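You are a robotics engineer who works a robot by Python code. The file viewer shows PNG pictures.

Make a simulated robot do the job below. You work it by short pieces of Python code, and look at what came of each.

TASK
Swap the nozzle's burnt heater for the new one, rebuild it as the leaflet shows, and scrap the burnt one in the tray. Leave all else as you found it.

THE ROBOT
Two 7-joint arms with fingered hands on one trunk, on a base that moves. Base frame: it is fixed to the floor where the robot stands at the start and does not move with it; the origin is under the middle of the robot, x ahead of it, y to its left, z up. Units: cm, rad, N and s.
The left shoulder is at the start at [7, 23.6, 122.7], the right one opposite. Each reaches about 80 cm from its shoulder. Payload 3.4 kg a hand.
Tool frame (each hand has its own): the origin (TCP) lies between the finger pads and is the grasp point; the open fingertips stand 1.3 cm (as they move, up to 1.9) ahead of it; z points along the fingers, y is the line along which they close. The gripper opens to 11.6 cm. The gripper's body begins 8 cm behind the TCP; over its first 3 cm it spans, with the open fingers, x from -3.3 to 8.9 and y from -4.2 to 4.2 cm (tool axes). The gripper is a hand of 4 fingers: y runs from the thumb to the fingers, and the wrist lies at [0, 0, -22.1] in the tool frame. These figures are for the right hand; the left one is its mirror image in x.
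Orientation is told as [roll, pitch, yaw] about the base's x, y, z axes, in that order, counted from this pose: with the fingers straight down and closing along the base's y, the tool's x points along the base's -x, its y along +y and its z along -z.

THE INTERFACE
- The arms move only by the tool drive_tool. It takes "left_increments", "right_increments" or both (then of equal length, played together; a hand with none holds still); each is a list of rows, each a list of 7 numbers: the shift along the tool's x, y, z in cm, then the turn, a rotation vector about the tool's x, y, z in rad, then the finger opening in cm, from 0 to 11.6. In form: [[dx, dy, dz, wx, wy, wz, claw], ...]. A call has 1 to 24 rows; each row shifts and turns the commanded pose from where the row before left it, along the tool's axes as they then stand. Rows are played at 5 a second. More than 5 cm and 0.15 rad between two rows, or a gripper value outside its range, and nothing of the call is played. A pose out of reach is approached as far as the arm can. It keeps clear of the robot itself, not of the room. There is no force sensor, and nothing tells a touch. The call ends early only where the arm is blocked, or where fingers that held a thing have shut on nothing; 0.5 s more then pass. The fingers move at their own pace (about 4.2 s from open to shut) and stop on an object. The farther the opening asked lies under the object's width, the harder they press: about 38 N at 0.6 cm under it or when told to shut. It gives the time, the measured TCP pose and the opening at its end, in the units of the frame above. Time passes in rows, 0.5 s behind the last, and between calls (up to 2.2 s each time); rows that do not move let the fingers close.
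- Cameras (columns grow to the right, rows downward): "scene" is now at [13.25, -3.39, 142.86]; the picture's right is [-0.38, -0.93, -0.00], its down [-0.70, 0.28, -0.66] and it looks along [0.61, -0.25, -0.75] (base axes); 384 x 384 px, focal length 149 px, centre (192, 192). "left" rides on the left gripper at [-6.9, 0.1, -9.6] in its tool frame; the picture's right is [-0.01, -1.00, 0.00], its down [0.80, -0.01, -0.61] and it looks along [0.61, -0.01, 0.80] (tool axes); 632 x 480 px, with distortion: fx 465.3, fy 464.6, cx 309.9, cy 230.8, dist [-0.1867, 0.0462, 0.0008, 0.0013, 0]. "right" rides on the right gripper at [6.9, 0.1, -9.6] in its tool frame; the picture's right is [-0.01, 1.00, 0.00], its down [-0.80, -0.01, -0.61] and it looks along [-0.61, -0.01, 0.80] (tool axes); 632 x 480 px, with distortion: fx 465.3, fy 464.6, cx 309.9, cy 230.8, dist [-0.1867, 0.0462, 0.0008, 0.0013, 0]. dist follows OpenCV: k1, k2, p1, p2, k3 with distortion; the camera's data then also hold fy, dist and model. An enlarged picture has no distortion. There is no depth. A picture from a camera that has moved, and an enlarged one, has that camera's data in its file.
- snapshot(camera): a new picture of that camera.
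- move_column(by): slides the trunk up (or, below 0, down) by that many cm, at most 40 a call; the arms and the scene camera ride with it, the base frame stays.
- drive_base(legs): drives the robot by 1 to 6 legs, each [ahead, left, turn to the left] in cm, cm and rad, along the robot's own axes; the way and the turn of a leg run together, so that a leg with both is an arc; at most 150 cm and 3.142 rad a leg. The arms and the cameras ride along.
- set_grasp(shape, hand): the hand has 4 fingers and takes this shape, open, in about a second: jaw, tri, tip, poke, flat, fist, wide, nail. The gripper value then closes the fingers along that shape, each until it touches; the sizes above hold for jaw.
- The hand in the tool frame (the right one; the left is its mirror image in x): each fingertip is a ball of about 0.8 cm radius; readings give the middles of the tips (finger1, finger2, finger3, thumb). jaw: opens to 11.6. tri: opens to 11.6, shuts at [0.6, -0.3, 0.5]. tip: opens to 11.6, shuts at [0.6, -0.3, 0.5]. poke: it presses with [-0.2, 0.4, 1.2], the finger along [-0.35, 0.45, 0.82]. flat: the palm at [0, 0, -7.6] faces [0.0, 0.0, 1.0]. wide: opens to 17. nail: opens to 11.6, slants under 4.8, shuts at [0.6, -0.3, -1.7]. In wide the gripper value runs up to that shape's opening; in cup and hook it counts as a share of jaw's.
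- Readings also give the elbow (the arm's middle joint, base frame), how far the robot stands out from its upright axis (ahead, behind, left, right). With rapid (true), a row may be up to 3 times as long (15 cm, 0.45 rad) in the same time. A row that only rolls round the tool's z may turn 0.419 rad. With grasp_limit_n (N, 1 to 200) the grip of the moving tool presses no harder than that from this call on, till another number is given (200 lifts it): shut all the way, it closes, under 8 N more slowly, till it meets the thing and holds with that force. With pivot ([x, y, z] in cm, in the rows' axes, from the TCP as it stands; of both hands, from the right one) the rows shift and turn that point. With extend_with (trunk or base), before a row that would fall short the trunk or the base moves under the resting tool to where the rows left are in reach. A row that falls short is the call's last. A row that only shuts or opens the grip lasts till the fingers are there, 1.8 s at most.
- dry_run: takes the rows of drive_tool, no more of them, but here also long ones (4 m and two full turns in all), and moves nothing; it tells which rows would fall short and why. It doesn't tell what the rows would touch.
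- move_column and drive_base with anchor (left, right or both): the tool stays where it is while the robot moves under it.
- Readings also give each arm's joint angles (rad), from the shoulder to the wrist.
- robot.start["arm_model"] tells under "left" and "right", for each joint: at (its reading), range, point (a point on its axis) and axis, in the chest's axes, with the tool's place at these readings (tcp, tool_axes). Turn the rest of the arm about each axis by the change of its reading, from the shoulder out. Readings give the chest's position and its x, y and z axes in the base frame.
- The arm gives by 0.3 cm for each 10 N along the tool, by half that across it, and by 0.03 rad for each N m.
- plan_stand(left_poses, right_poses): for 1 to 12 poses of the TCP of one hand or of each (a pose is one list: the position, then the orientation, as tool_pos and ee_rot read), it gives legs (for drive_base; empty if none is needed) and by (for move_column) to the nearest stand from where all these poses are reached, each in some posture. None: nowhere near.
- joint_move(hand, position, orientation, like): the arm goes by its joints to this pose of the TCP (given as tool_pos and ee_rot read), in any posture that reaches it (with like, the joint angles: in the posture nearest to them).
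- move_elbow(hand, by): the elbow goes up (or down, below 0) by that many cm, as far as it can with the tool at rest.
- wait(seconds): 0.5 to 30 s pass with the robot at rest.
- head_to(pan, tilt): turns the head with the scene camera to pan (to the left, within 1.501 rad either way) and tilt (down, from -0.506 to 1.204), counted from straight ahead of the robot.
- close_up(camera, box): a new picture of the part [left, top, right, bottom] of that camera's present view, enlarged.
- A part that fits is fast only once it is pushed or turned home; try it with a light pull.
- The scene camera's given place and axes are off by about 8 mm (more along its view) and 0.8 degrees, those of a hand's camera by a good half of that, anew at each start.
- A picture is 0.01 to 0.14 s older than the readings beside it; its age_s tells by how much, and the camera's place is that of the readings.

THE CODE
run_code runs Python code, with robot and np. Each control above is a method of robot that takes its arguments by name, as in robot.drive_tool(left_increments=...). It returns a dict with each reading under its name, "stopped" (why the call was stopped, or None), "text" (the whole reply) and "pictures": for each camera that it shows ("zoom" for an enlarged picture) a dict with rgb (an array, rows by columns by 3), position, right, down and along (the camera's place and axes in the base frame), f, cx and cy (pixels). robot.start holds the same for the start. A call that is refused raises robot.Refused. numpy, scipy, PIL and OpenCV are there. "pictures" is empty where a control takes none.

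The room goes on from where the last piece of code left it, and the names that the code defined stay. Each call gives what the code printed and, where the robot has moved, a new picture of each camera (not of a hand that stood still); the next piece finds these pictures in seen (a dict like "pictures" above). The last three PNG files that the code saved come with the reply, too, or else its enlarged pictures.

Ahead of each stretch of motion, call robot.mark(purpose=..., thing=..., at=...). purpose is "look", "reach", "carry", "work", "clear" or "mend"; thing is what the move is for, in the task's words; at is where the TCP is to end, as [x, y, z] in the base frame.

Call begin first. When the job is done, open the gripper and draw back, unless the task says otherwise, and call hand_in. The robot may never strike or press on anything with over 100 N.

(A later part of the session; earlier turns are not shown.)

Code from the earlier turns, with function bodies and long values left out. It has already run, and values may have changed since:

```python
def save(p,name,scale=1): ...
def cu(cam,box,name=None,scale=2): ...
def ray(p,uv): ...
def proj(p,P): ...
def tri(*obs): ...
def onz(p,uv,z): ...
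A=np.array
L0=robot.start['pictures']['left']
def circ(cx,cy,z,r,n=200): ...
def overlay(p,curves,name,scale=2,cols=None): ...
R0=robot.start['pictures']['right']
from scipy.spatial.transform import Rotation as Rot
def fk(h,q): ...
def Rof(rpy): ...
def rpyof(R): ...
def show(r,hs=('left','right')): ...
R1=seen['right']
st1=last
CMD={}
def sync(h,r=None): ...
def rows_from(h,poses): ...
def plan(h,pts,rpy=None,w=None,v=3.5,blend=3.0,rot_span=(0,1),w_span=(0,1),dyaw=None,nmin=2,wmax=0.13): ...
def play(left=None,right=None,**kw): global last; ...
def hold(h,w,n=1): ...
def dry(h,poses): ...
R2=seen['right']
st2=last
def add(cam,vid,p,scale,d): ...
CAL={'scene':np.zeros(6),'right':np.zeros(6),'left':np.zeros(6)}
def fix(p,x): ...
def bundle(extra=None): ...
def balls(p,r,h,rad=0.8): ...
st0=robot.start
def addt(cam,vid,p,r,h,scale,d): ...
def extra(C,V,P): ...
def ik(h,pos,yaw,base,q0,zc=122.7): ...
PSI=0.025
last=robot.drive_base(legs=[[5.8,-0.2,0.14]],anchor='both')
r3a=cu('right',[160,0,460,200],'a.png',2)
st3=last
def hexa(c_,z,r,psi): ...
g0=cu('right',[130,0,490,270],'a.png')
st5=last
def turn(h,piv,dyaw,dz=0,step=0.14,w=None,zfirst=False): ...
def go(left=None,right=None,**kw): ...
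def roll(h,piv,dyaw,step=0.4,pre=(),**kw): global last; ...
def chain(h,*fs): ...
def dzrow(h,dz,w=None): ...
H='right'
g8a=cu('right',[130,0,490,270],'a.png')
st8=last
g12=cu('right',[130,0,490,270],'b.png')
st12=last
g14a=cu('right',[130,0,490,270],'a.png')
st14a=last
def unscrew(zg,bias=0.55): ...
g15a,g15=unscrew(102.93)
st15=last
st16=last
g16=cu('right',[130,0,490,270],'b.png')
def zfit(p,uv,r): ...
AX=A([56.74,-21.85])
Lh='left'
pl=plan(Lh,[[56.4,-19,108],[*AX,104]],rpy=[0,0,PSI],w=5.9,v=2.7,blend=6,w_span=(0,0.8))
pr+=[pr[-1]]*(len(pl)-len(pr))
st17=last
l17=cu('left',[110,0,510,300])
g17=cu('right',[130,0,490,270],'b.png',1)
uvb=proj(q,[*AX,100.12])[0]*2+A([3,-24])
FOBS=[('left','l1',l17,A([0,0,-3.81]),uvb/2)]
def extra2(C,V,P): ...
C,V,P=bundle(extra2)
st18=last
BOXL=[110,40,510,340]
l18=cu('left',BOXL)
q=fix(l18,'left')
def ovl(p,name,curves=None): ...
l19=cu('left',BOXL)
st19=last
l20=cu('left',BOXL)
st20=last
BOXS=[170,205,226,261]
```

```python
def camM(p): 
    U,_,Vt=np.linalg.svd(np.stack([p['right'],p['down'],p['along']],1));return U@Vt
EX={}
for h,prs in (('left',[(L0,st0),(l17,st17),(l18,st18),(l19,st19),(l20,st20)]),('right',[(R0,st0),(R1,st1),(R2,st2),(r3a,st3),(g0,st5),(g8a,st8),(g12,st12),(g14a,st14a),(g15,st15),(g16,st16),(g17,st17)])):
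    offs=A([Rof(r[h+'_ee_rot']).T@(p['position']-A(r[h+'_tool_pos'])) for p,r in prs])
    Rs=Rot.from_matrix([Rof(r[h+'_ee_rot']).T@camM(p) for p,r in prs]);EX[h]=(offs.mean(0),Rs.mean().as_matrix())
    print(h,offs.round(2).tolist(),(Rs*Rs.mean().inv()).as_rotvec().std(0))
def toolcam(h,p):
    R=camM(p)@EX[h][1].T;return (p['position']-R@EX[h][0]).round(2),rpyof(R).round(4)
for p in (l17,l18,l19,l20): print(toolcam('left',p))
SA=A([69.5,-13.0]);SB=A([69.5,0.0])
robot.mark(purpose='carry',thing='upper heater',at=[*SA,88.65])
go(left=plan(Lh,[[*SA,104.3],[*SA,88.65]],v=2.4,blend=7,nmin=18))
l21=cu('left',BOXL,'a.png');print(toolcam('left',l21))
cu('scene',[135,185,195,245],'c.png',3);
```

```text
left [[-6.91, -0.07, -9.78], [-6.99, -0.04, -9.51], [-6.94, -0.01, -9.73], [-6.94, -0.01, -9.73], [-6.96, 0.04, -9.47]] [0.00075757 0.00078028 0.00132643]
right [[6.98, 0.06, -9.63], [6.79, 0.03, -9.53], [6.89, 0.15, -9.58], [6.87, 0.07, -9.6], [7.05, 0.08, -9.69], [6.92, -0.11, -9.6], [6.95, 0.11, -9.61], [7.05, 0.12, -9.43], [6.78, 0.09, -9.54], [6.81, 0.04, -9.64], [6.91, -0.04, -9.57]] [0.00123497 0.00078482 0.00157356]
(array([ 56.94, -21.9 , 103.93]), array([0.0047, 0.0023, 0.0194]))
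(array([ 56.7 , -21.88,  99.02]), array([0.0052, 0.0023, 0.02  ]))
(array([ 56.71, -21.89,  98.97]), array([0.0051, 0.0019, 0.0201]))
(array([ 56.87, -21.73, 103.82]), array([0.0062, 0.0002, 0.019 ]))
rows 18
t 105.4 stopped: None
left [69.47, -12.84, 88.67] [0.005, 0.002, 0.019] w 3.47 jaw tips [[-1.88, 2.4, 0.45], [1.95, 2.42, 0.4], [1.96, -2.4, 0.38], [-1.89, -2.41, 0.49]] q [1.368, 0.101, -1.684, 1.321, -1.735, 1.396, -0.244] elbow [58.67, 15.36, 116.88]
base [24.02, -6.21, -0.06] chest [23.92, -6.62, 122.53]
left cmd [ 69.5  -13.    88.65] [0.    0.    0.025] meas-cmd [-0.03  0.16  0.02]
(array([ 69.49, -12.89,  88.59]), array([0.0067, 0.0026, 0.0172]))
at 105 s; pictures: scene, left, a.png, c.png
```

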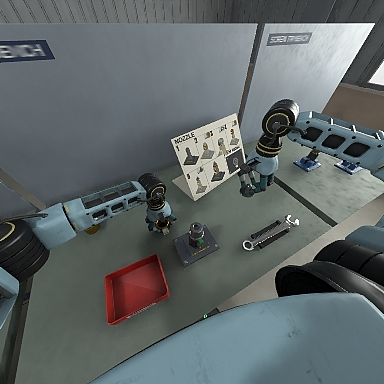

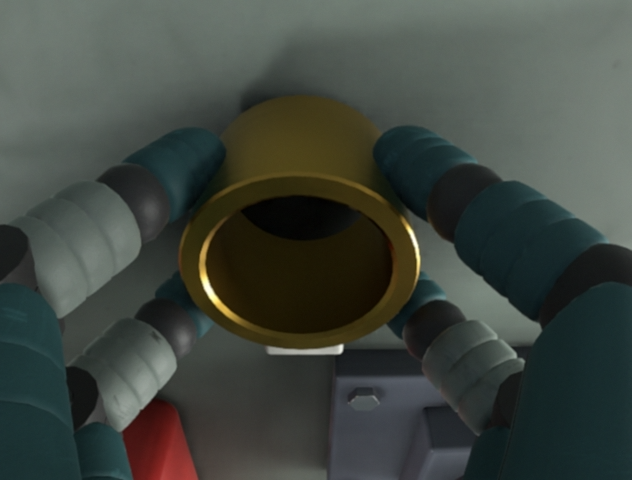

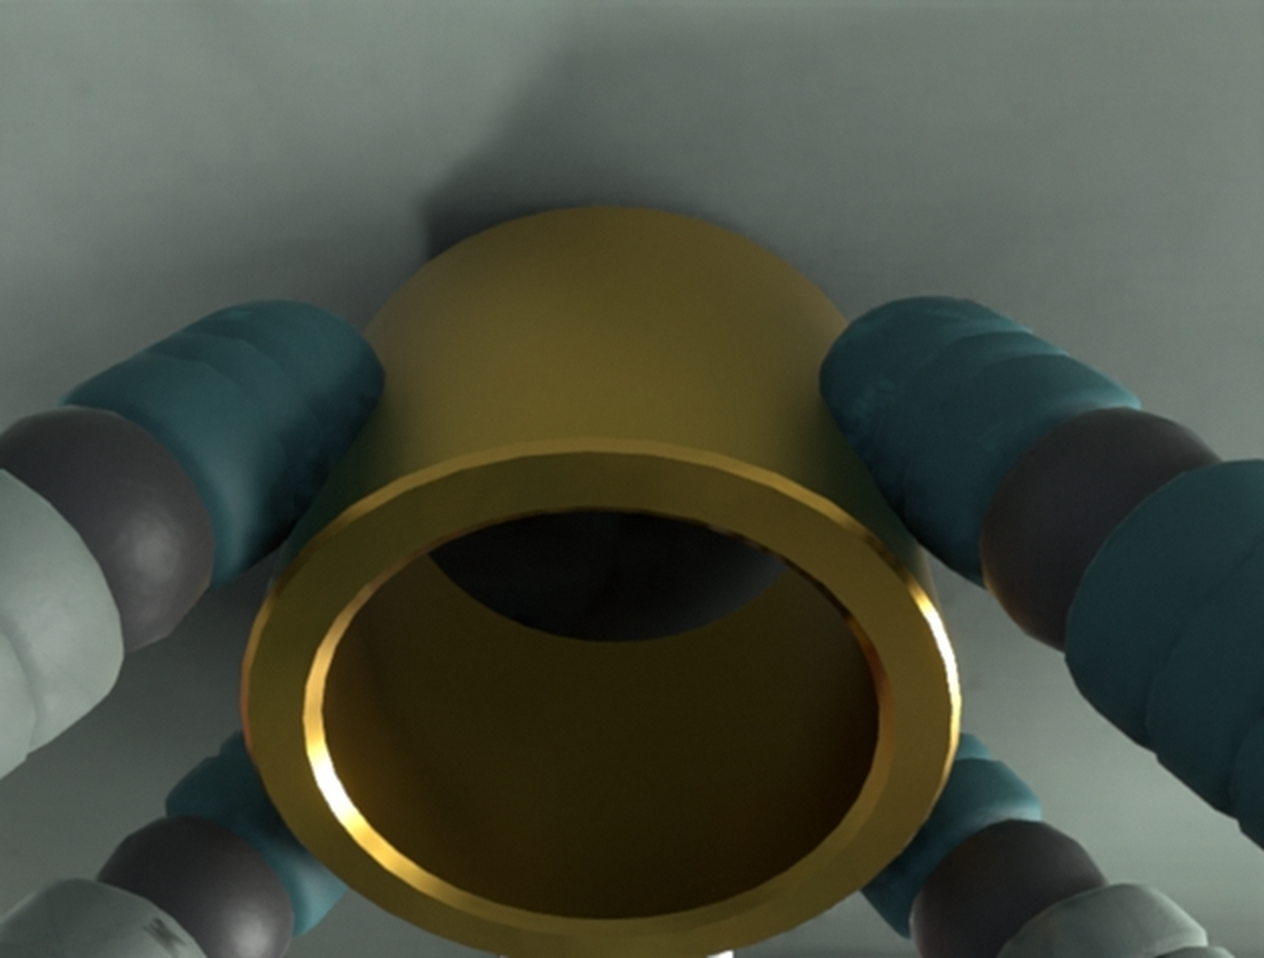

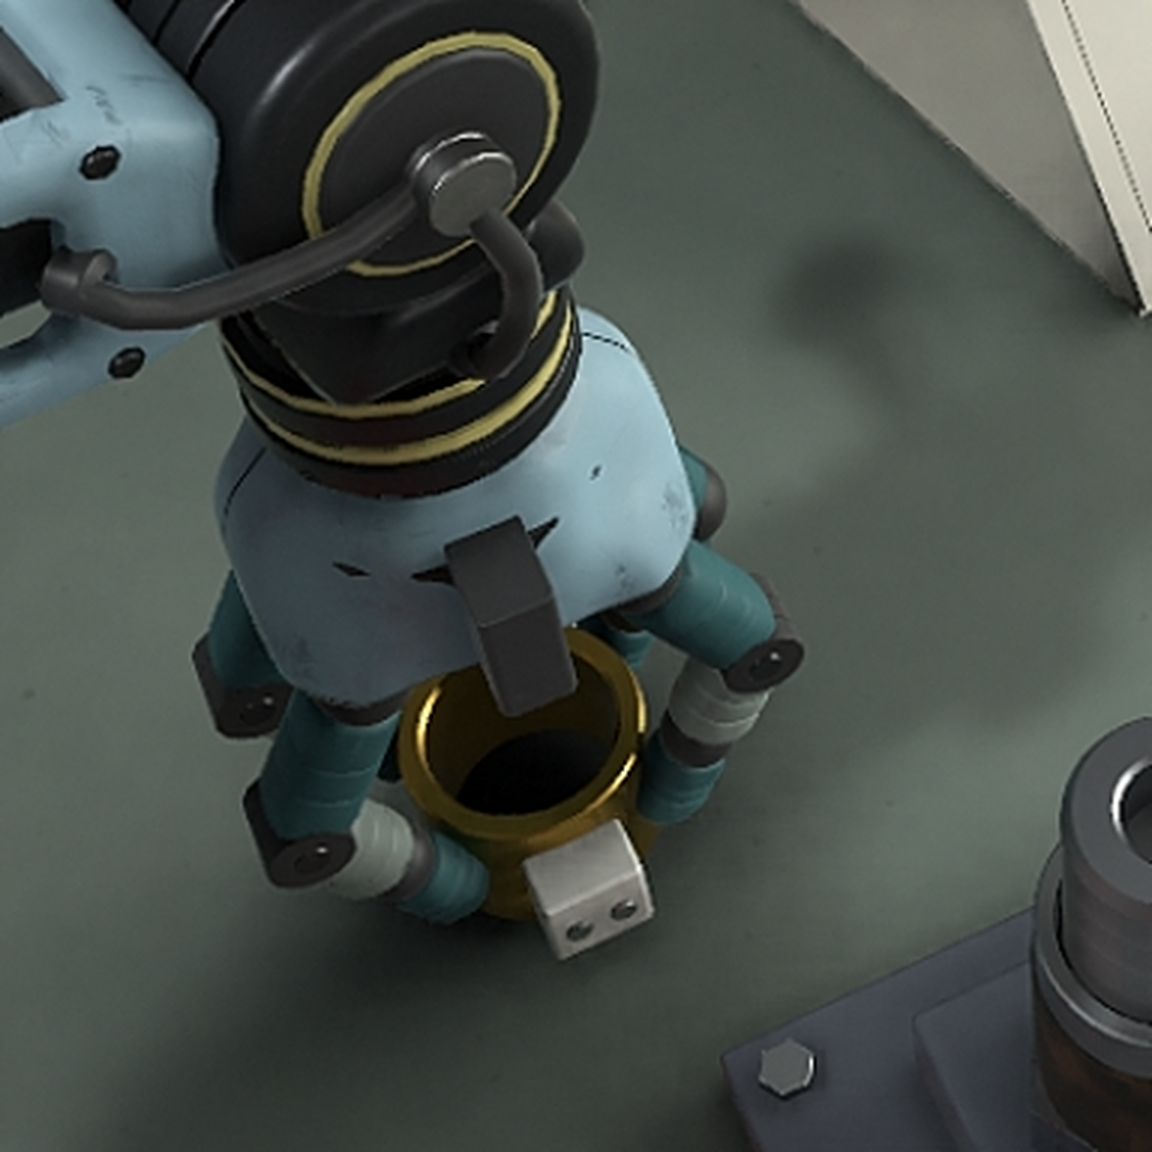

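```python
robot.mark(purpose='clear',thing='upper heater',at=[*SA,88.65])
go(left=hold(Lh,5.7))
l22=cu('left',BOXL,'a.png');print(toolcam('left',l22))
robot.mark(purpose='reach',thing='ring with the green tab',at=[*AX,96.3])
GX=A([56.78,-21.87])
go(left=plan(Lh,[[*SA,104.5],[*GX,104.5],[*GX,96.3]],v=3.0,blend=4))
l23=cu('left',BOXL);print(toolcam('left',l23));ovl(l23,'b.png',[circ(*AX,100.1,1.8),circ(*AX,96.3,2.5),circ(*AX,94.9,2.5)])
cu('scene',BOXS,'c.png',3);
```

```text
rows 1
t 106.6 stopped: None
left [69.47, -12.85, 88.67] [0.005, 0.002, 0.019] w 5.69 jaw tips [[-1.83, 3.71, 0.41], [1.9, 3.55, 0.39], [1.9, -3.69, 0.43], [-1.89, -3.73, 0.36]] q [1.368, 0.099, -1.684, 1.321, -1.735, 1.396, -0.244] elbow [58.67, 15.36, 116.88]
base [24.02, -6.21, -0.06] chest [23.9, -6.61, 122.54]
left cmd [ 69.5  -13.    88.65] [0.    0.    0.025] meas-cmd [-0.03  0.15  0.02]
(array([ 69.48, -12.9 ,  88.6 ]), array([0.0063, 0.0028, 0.0171]))
rows 17
t 110.4 stopped: None
left [56.83, -21.8, 96.36] [0.005, 0.002, 0.019] w 5.69 jaw tips [[-1.83, 3.71, 0.41], [1.9, 3.55, 0.39], [1.9, -3.69, 0.43], [-1.86, -3.61, 0.45]] q [1.503, -0.136, -1.635, 1.515, -1.634, 1.513, 0.166] elbow [58.24, 8.99, 120.85]
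base [24.02, -6.21, -0.06] chest [23.87, -6.65, 122.54]
left cmd [ 56.78 -21.87  96.3 ] [0.    0.    0.025] meas-cmd [0.05 0.07 0.06]
(array([ 56.8 , -21.78,  96.28]), array([0.0078, 0.0026, 0.0178]))
at 110 s; pictures: scene, left, a.png, b.png, c.png
```

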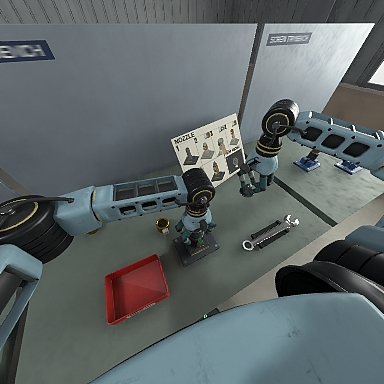

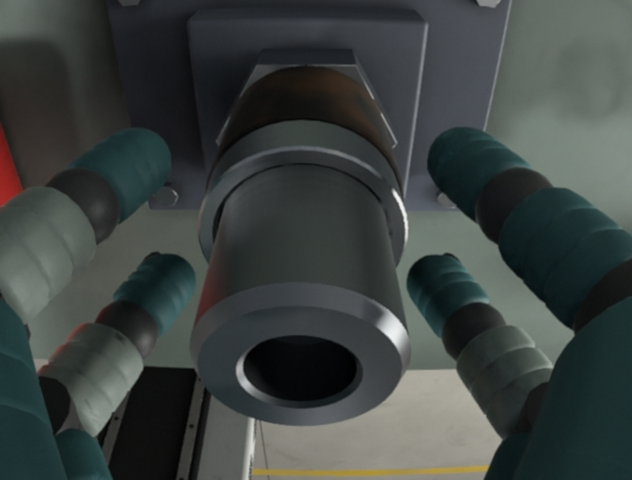

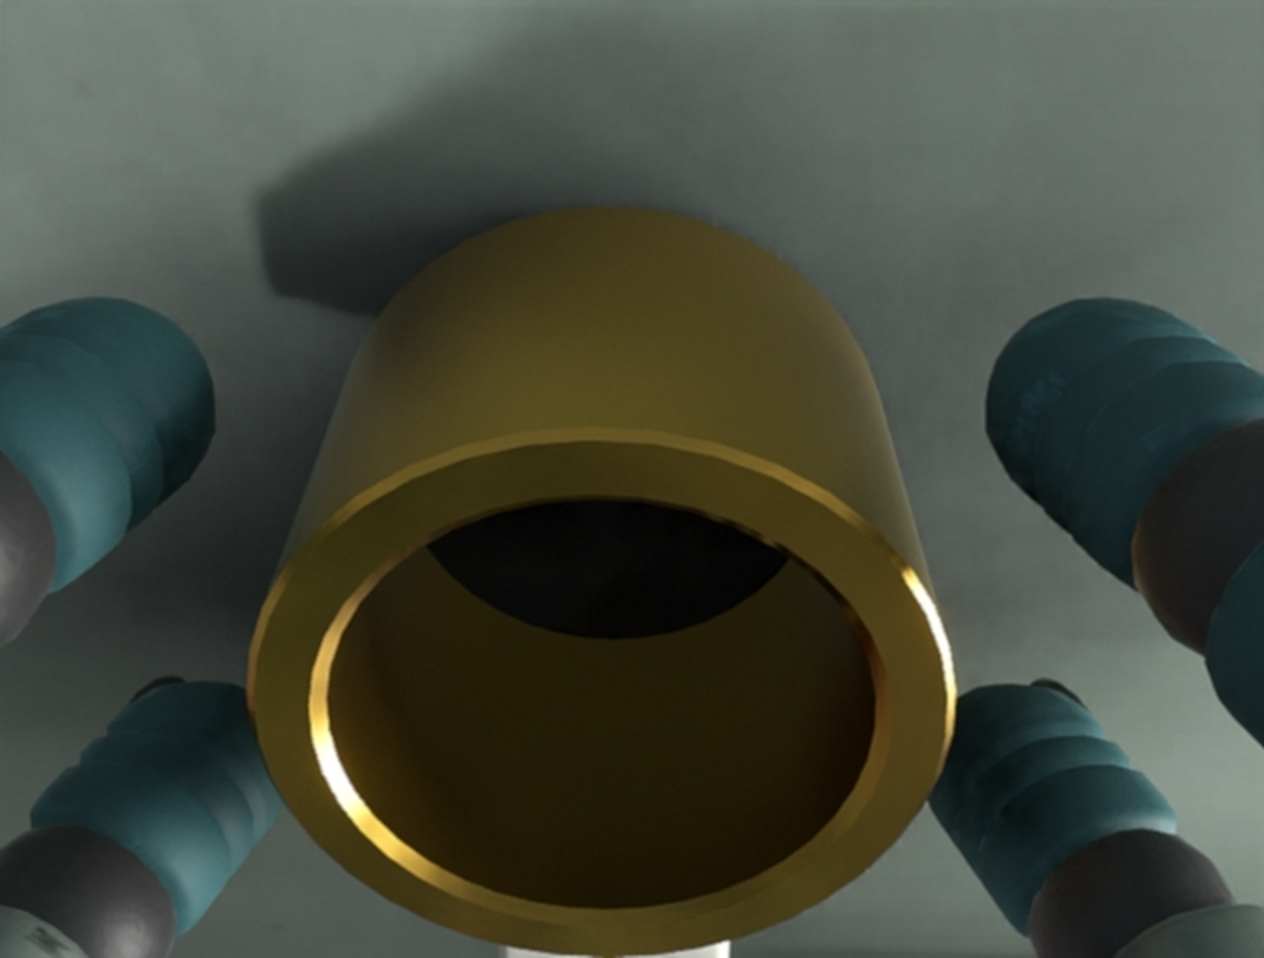

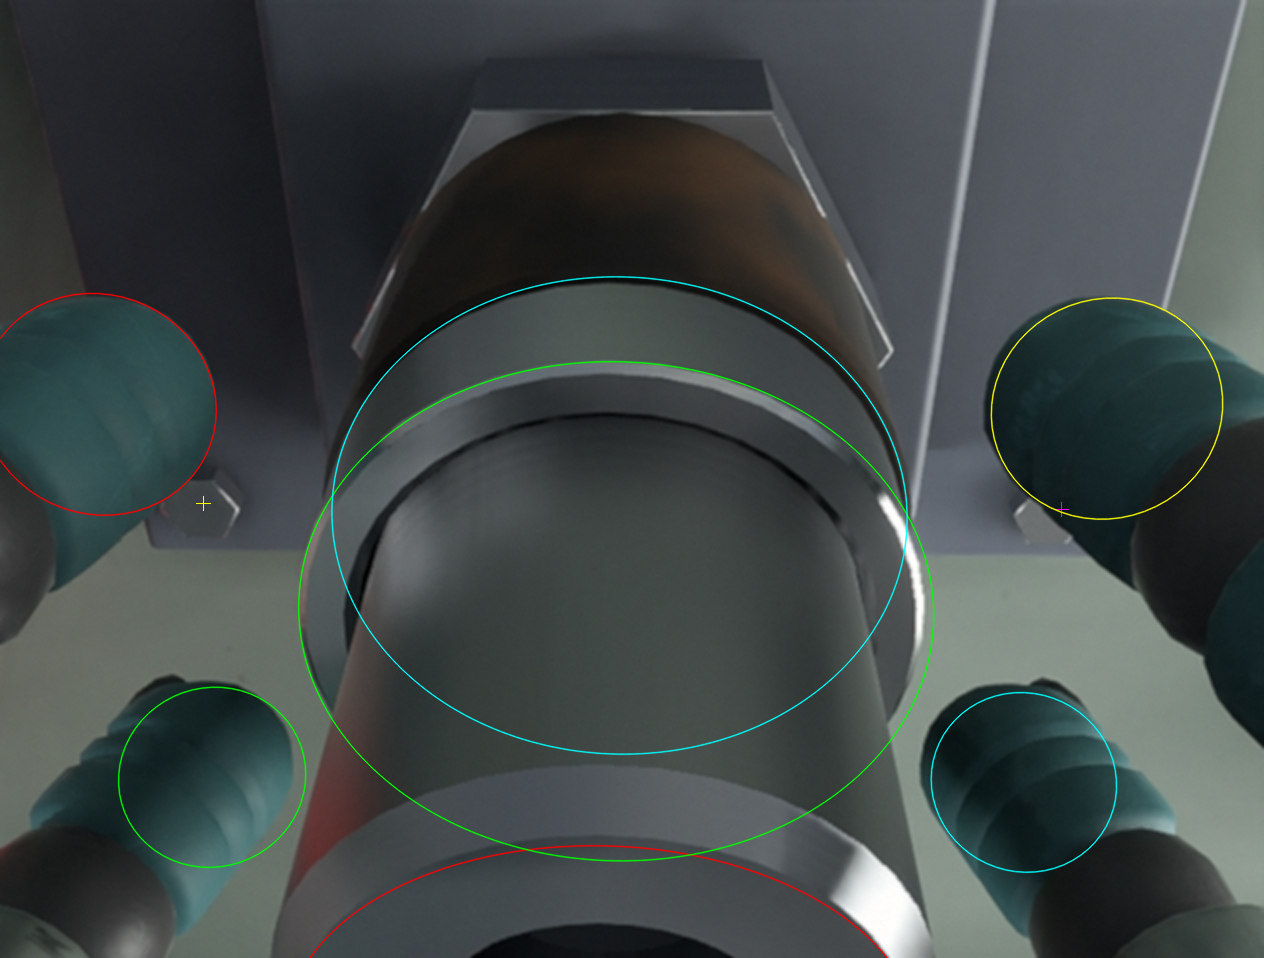

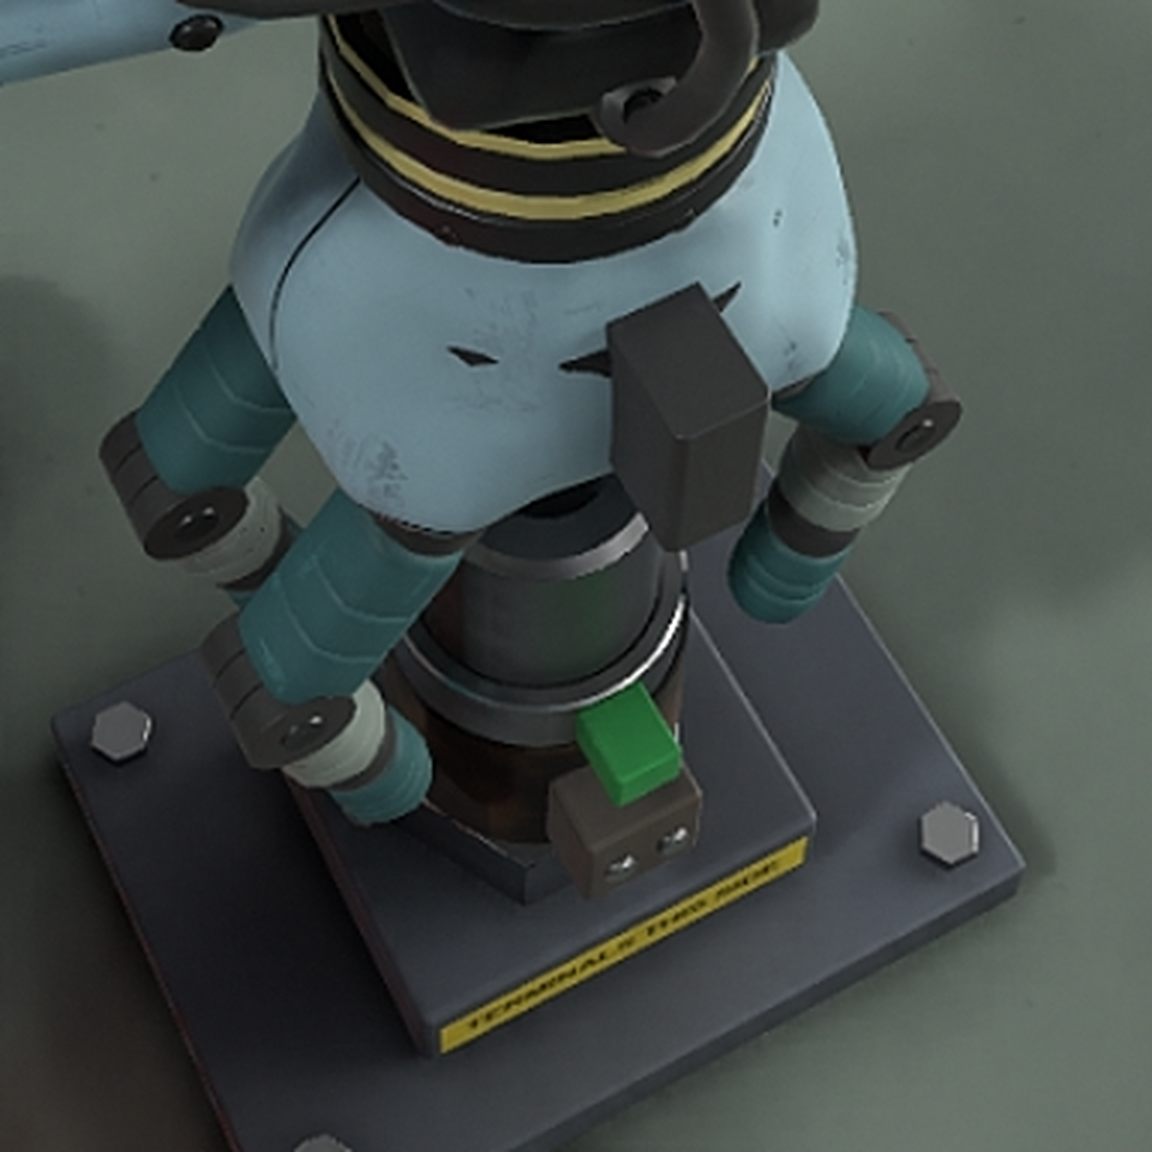

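```python
robot.mark(purpose='carry',thing='ring with the green tab',at=[*AX,102.4])
GX=A([56.76,-21.90])
go(left=chain(Lh,lambda:[(A([*GX,96.22]),CMD[Lh][1],5.0)],lambda:hold(Lh,2.9,2)),grasp_limit_n=15)
l24=cu('left',BOXL);print(toolcam('left',l24));ovl(l24,'a.png',[circ(*AX,100.1,1.8),circ(*AX,96.3,2.5),circ(*AX,94.9,2.5)])
go(left=plan(Lh,[[*GX,102.4]],v=1.2))
l25=cu('left',BOXL);print(toolcam('left',l25));ovl(l25,'b.png',[circ(*AX,100.1,1.8),circ(*AX,94.9,2.6)])
s25=cu('scene',BOXS,'c.png',3);
```

```text
rows 3
t 112.0 stopped: None
left [56.78, -21.79, 96.38] [0.005, 0.002, 0.019] w 3.36 jaw tips [[-1.94, 2.34, 0.37], [1.9, 2.3, 0.37], [1.95, -2.42, 0.42], [-1.9, -2.37, 0.4]] q [1.501, -0.14, -1.639, 1.511, -1.635, 1.511, 0.164] elbow [58.38, 8.71, 120.86]
base [24.02, -6.21, -0.06] chest [23.78, -6.58, 122.51]
left cmd [ 56.76 -21.9   96.22] [0.    0.    0.025] meas-cmd [0.02 0.11 0.16]
(array([ 56.84, -21.75,  96.23]), array([0.0055, 0.0019, 0.0193]))
rows 7
t 114.0 stopped: None
left [57.01, -21.76, 102.56] [0.004, 0.004, 0.021] w 3.29 jaw tips [[-1.92, 2.21, 0.39], [1.85, 2.39, 0.43], [1.95, -2.42, 0.42], [-1.94, -2.16, 0.33]] q [1.597, -0.134, -1.529, 1.522, -1.546, 1.613, 0.168] elbow [58.32, 8.74, 123.45]
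base [24.02, -6.21, -0.06] chest [23.79, -6.58, 122.51]
left cmd [ 56.76 -21.9  102.4 ] [0.    0.    0.025] meas-cmd [0.25 0.14 0.16]
(array([ 56.88, -21.69, 102.31]), array([0.0071, 0.0021, 0.0182]))
at 114 s; pictures: scene, left, a.png, b.png, c.png
```

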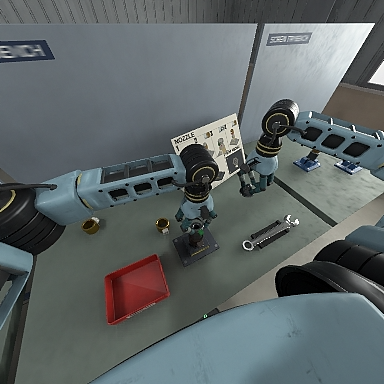

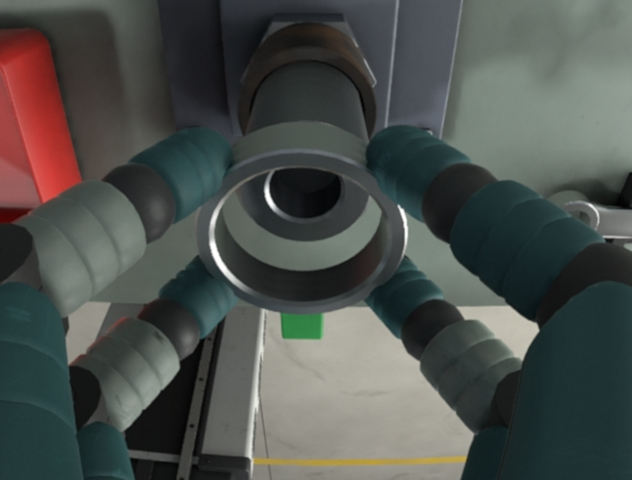

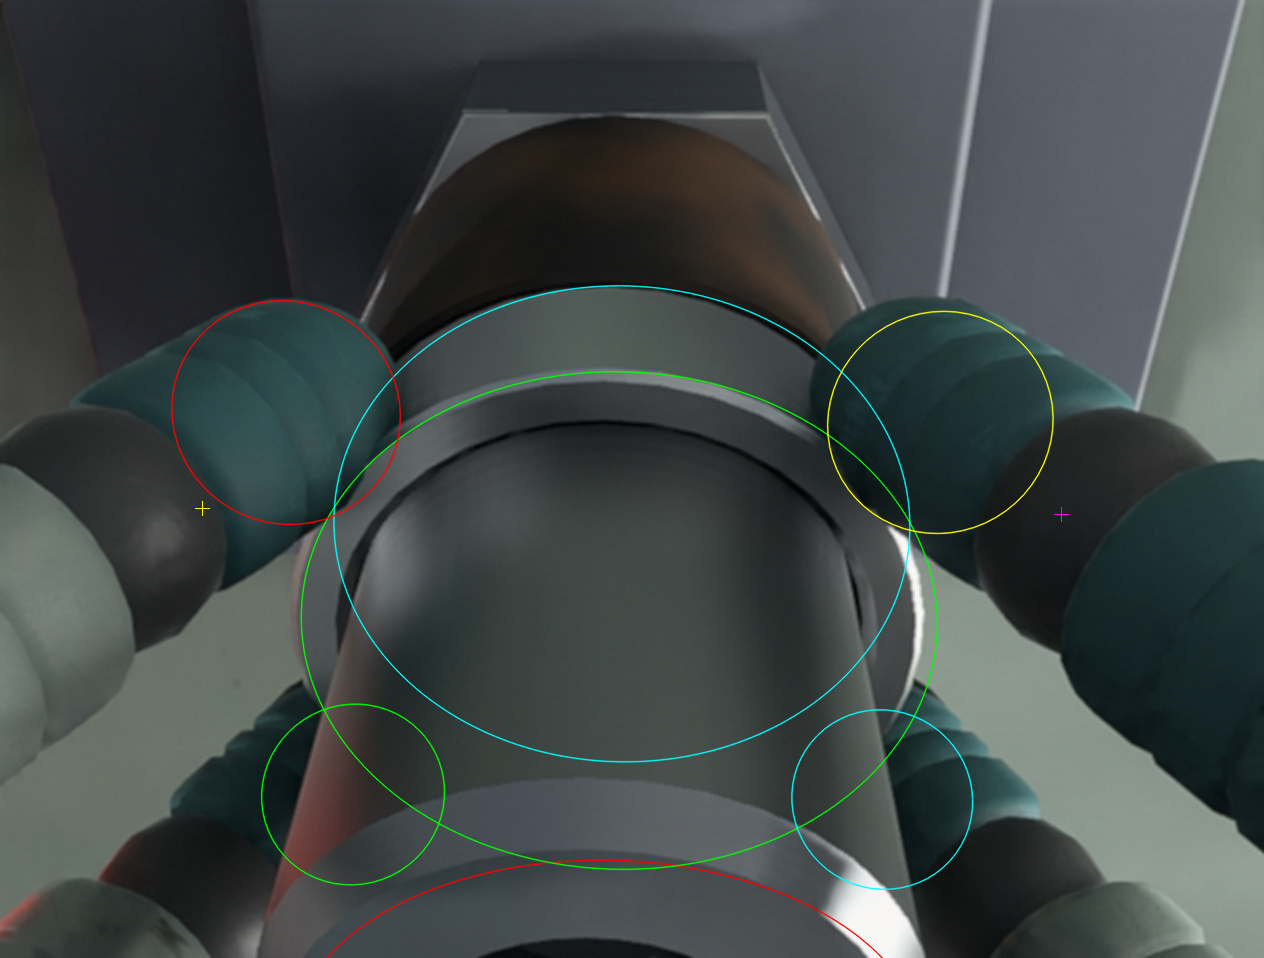

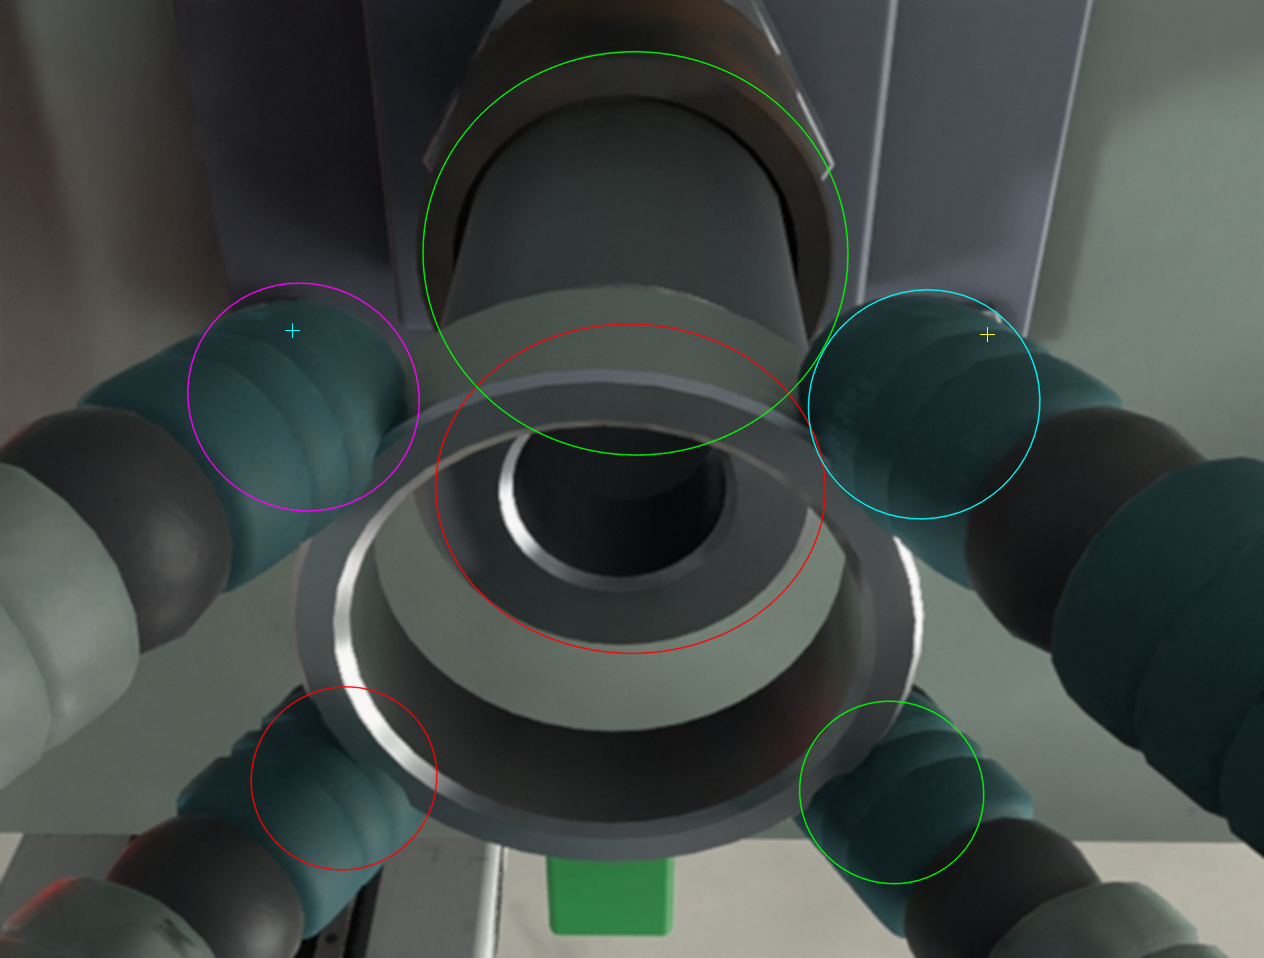

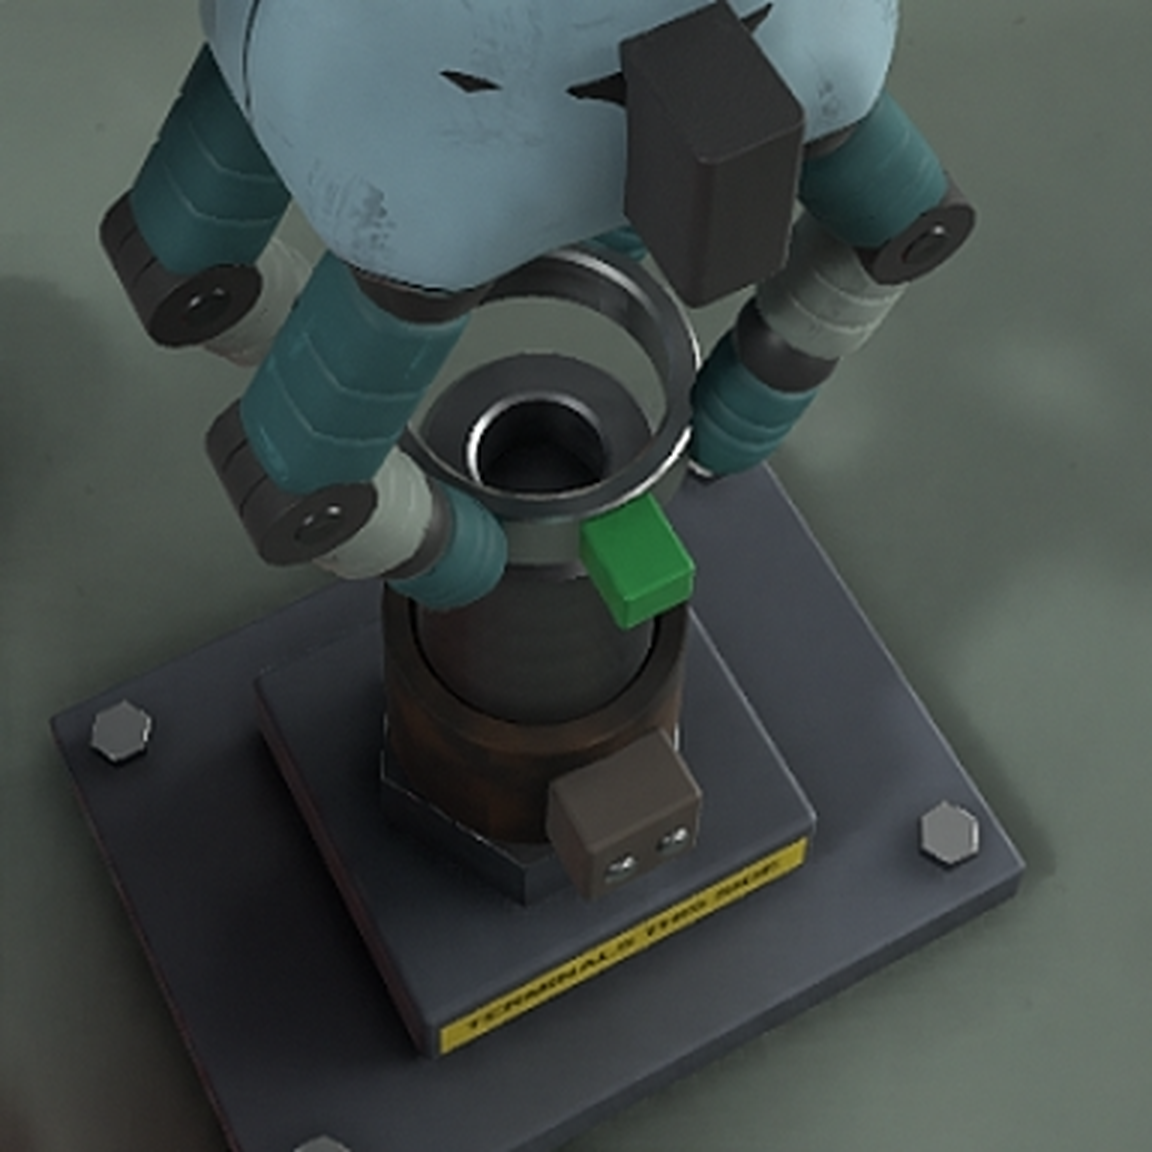

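```python
robot.mark(purpose='carry',thing='ring with the green tab',at=[*SB,87.17])
go(left=plan(Lh,[[*SB,103],[*SB,87.17]],v=3.0,blend=9,nmin=18))
l26=cu('left',BOXL,'a.png');print(toolcam('left',l26))
cu('scene',[105,190,175,260],'c.png',3);
```

```text
rows 18
t 118.0 stopped: None
left [69.62, -0.03, 87.23] [0.005, 0.002, 0.022] w 3.28 jaw tips [[-1.92, 2.21, 0.39], [1.85, 2.39, 0.43], [1.95, -2.42, 0.42], [-1.91, -2.19, 0.41]] q [1.335, 0.538, -1.682, 1.67, -1.799, 1.367, -0.325] elbow [56.52, 27.05, 116.7]
base [24.02, -6.21, -0.06] chest [23.81, -6.49, 122.6]
left cmd [69.5   0.   87.17] [0.    0.    0.025] meas-cmd [ 0.12 -0.03  0.06]
(array([69.53,  0.21, 87.28]), array([0.0058, 0.0038, 0.0183]))
at 118 s; pictures: scene, left, a.png, c.png
```

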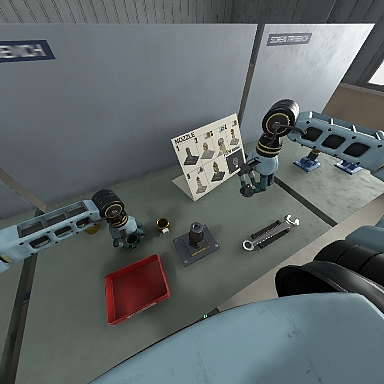

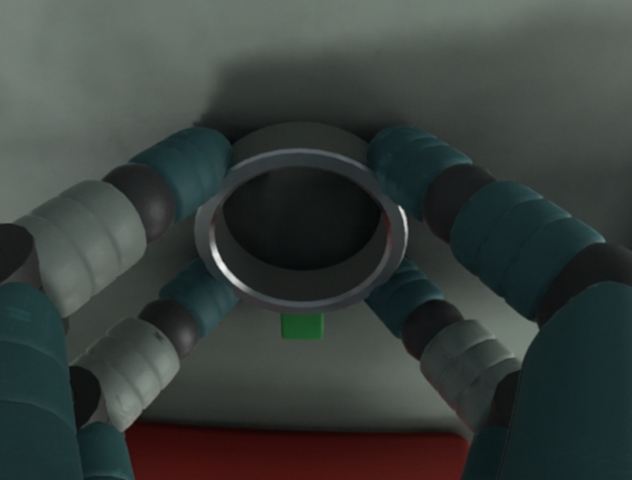

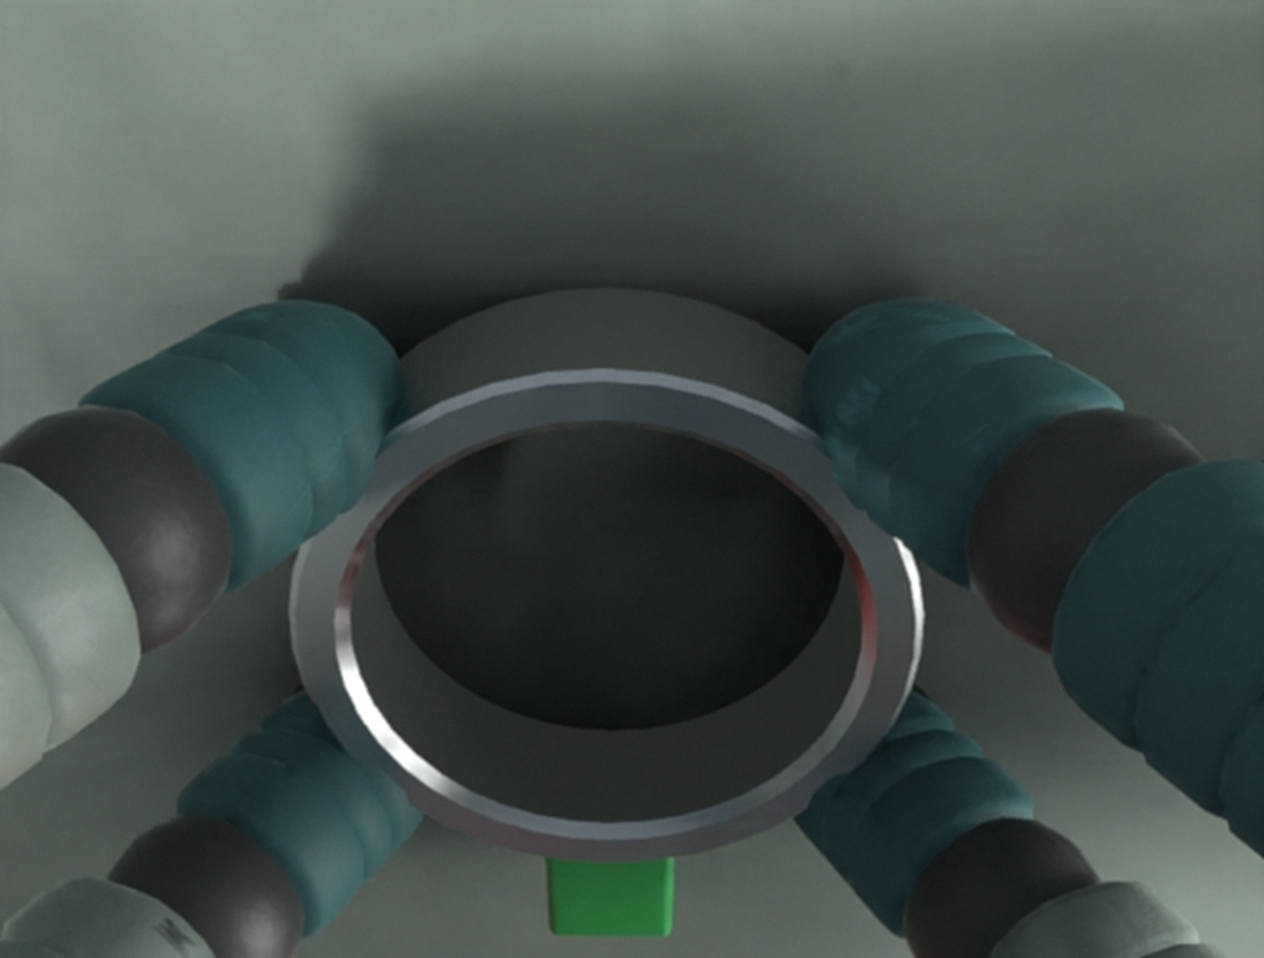

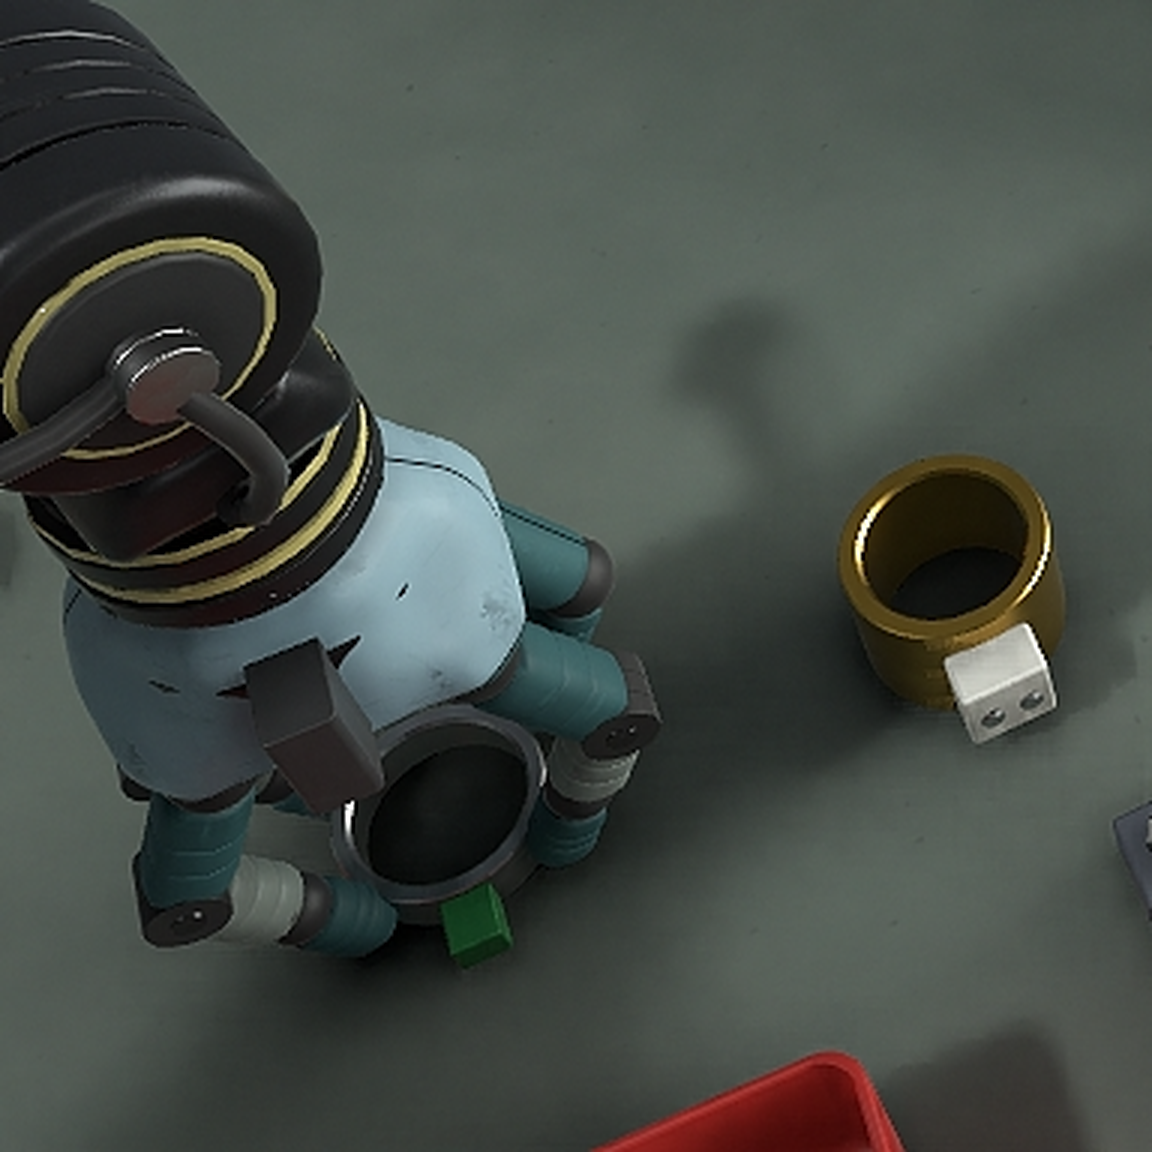

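```python
robot.mark(purpose='clear',thing='ring with the green tab',at=[*SB,87.17])
go(left=hold(Lh,5.7))
l27=cu('left',BOXL,'a.png');print(toolcam('left',l27))
robot.mark(purpose='reach',thing='burnt heater',at=[*AX,94.1])
go(left=plan(Lh,[[*SB,94],[60.5,-15.5,104.6],[*GX,104.6],[*GX,94.1]],v=3.2,blend=4))
l28=cu('left',BOXL);print(toolcam('left',l28));ovl(l28,'b.png',[circ(*AX,94.9,2.6),circ(*AX,91.1,2.6)])
snh=cu('scene',[68,202,116,250],'c.png',3);
```

```text
rows 1
t 119.5 stopped: None
left [69.55, 0.09, 87.4] [0.003, 0.001, 0.022] w 5.75 jaw tips [[-1.86, 3.64, 0.5], [1.89, 3.56, 0.37], [1.92, -3.81, 0.33], [-1.74, -3.65, 0.5]] q [1.335, 0.541, -1.682, 1.674, -1.803, 1.365, -0.321] elbow [56.52, 27.05, 116.7]
base [24.02, -6.21, -0.06] chest [23.77, -6.48, 122.61]
left cmd [69.5   0.   87.17] [0.    0.    0.025] meas-cmd [0.05 0.09 0.23]
(array([69.46,  0.1 , 87.28]), array([0.0029, 0.0022, 0.0195]))
rows 19
t 123.8 stopped: None
left [56.69, -21.71, 94.16] [0.005, 0.002, 0.022] w 5.75 jaw tips [[-1.86, 3.64, 0.5], [1.89, 3.56, 0.37], [1.91, -3.66, 0.38], [-1.87, -3.74, 0.5]] q [1.45, -0.14, -1.662, 1.503, -1.684, 1.492, 0.161] elbow [57.78, 8.69, 119.06]
base [24.02, -6.21, -0.06] chest [23.75, -6.56, 122.62]
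left cmd [ 56.76 -21.9   94.1 ] [0.    0.    0.025] meas-cmd [-0.07  0.19  0.06]
(array([ 56.74, -21.76,  94.15]), array([0.0063, 0.0008, 0.0176]))
at 124 s; pictures: scene, left, a.png, b.png, c.png
```

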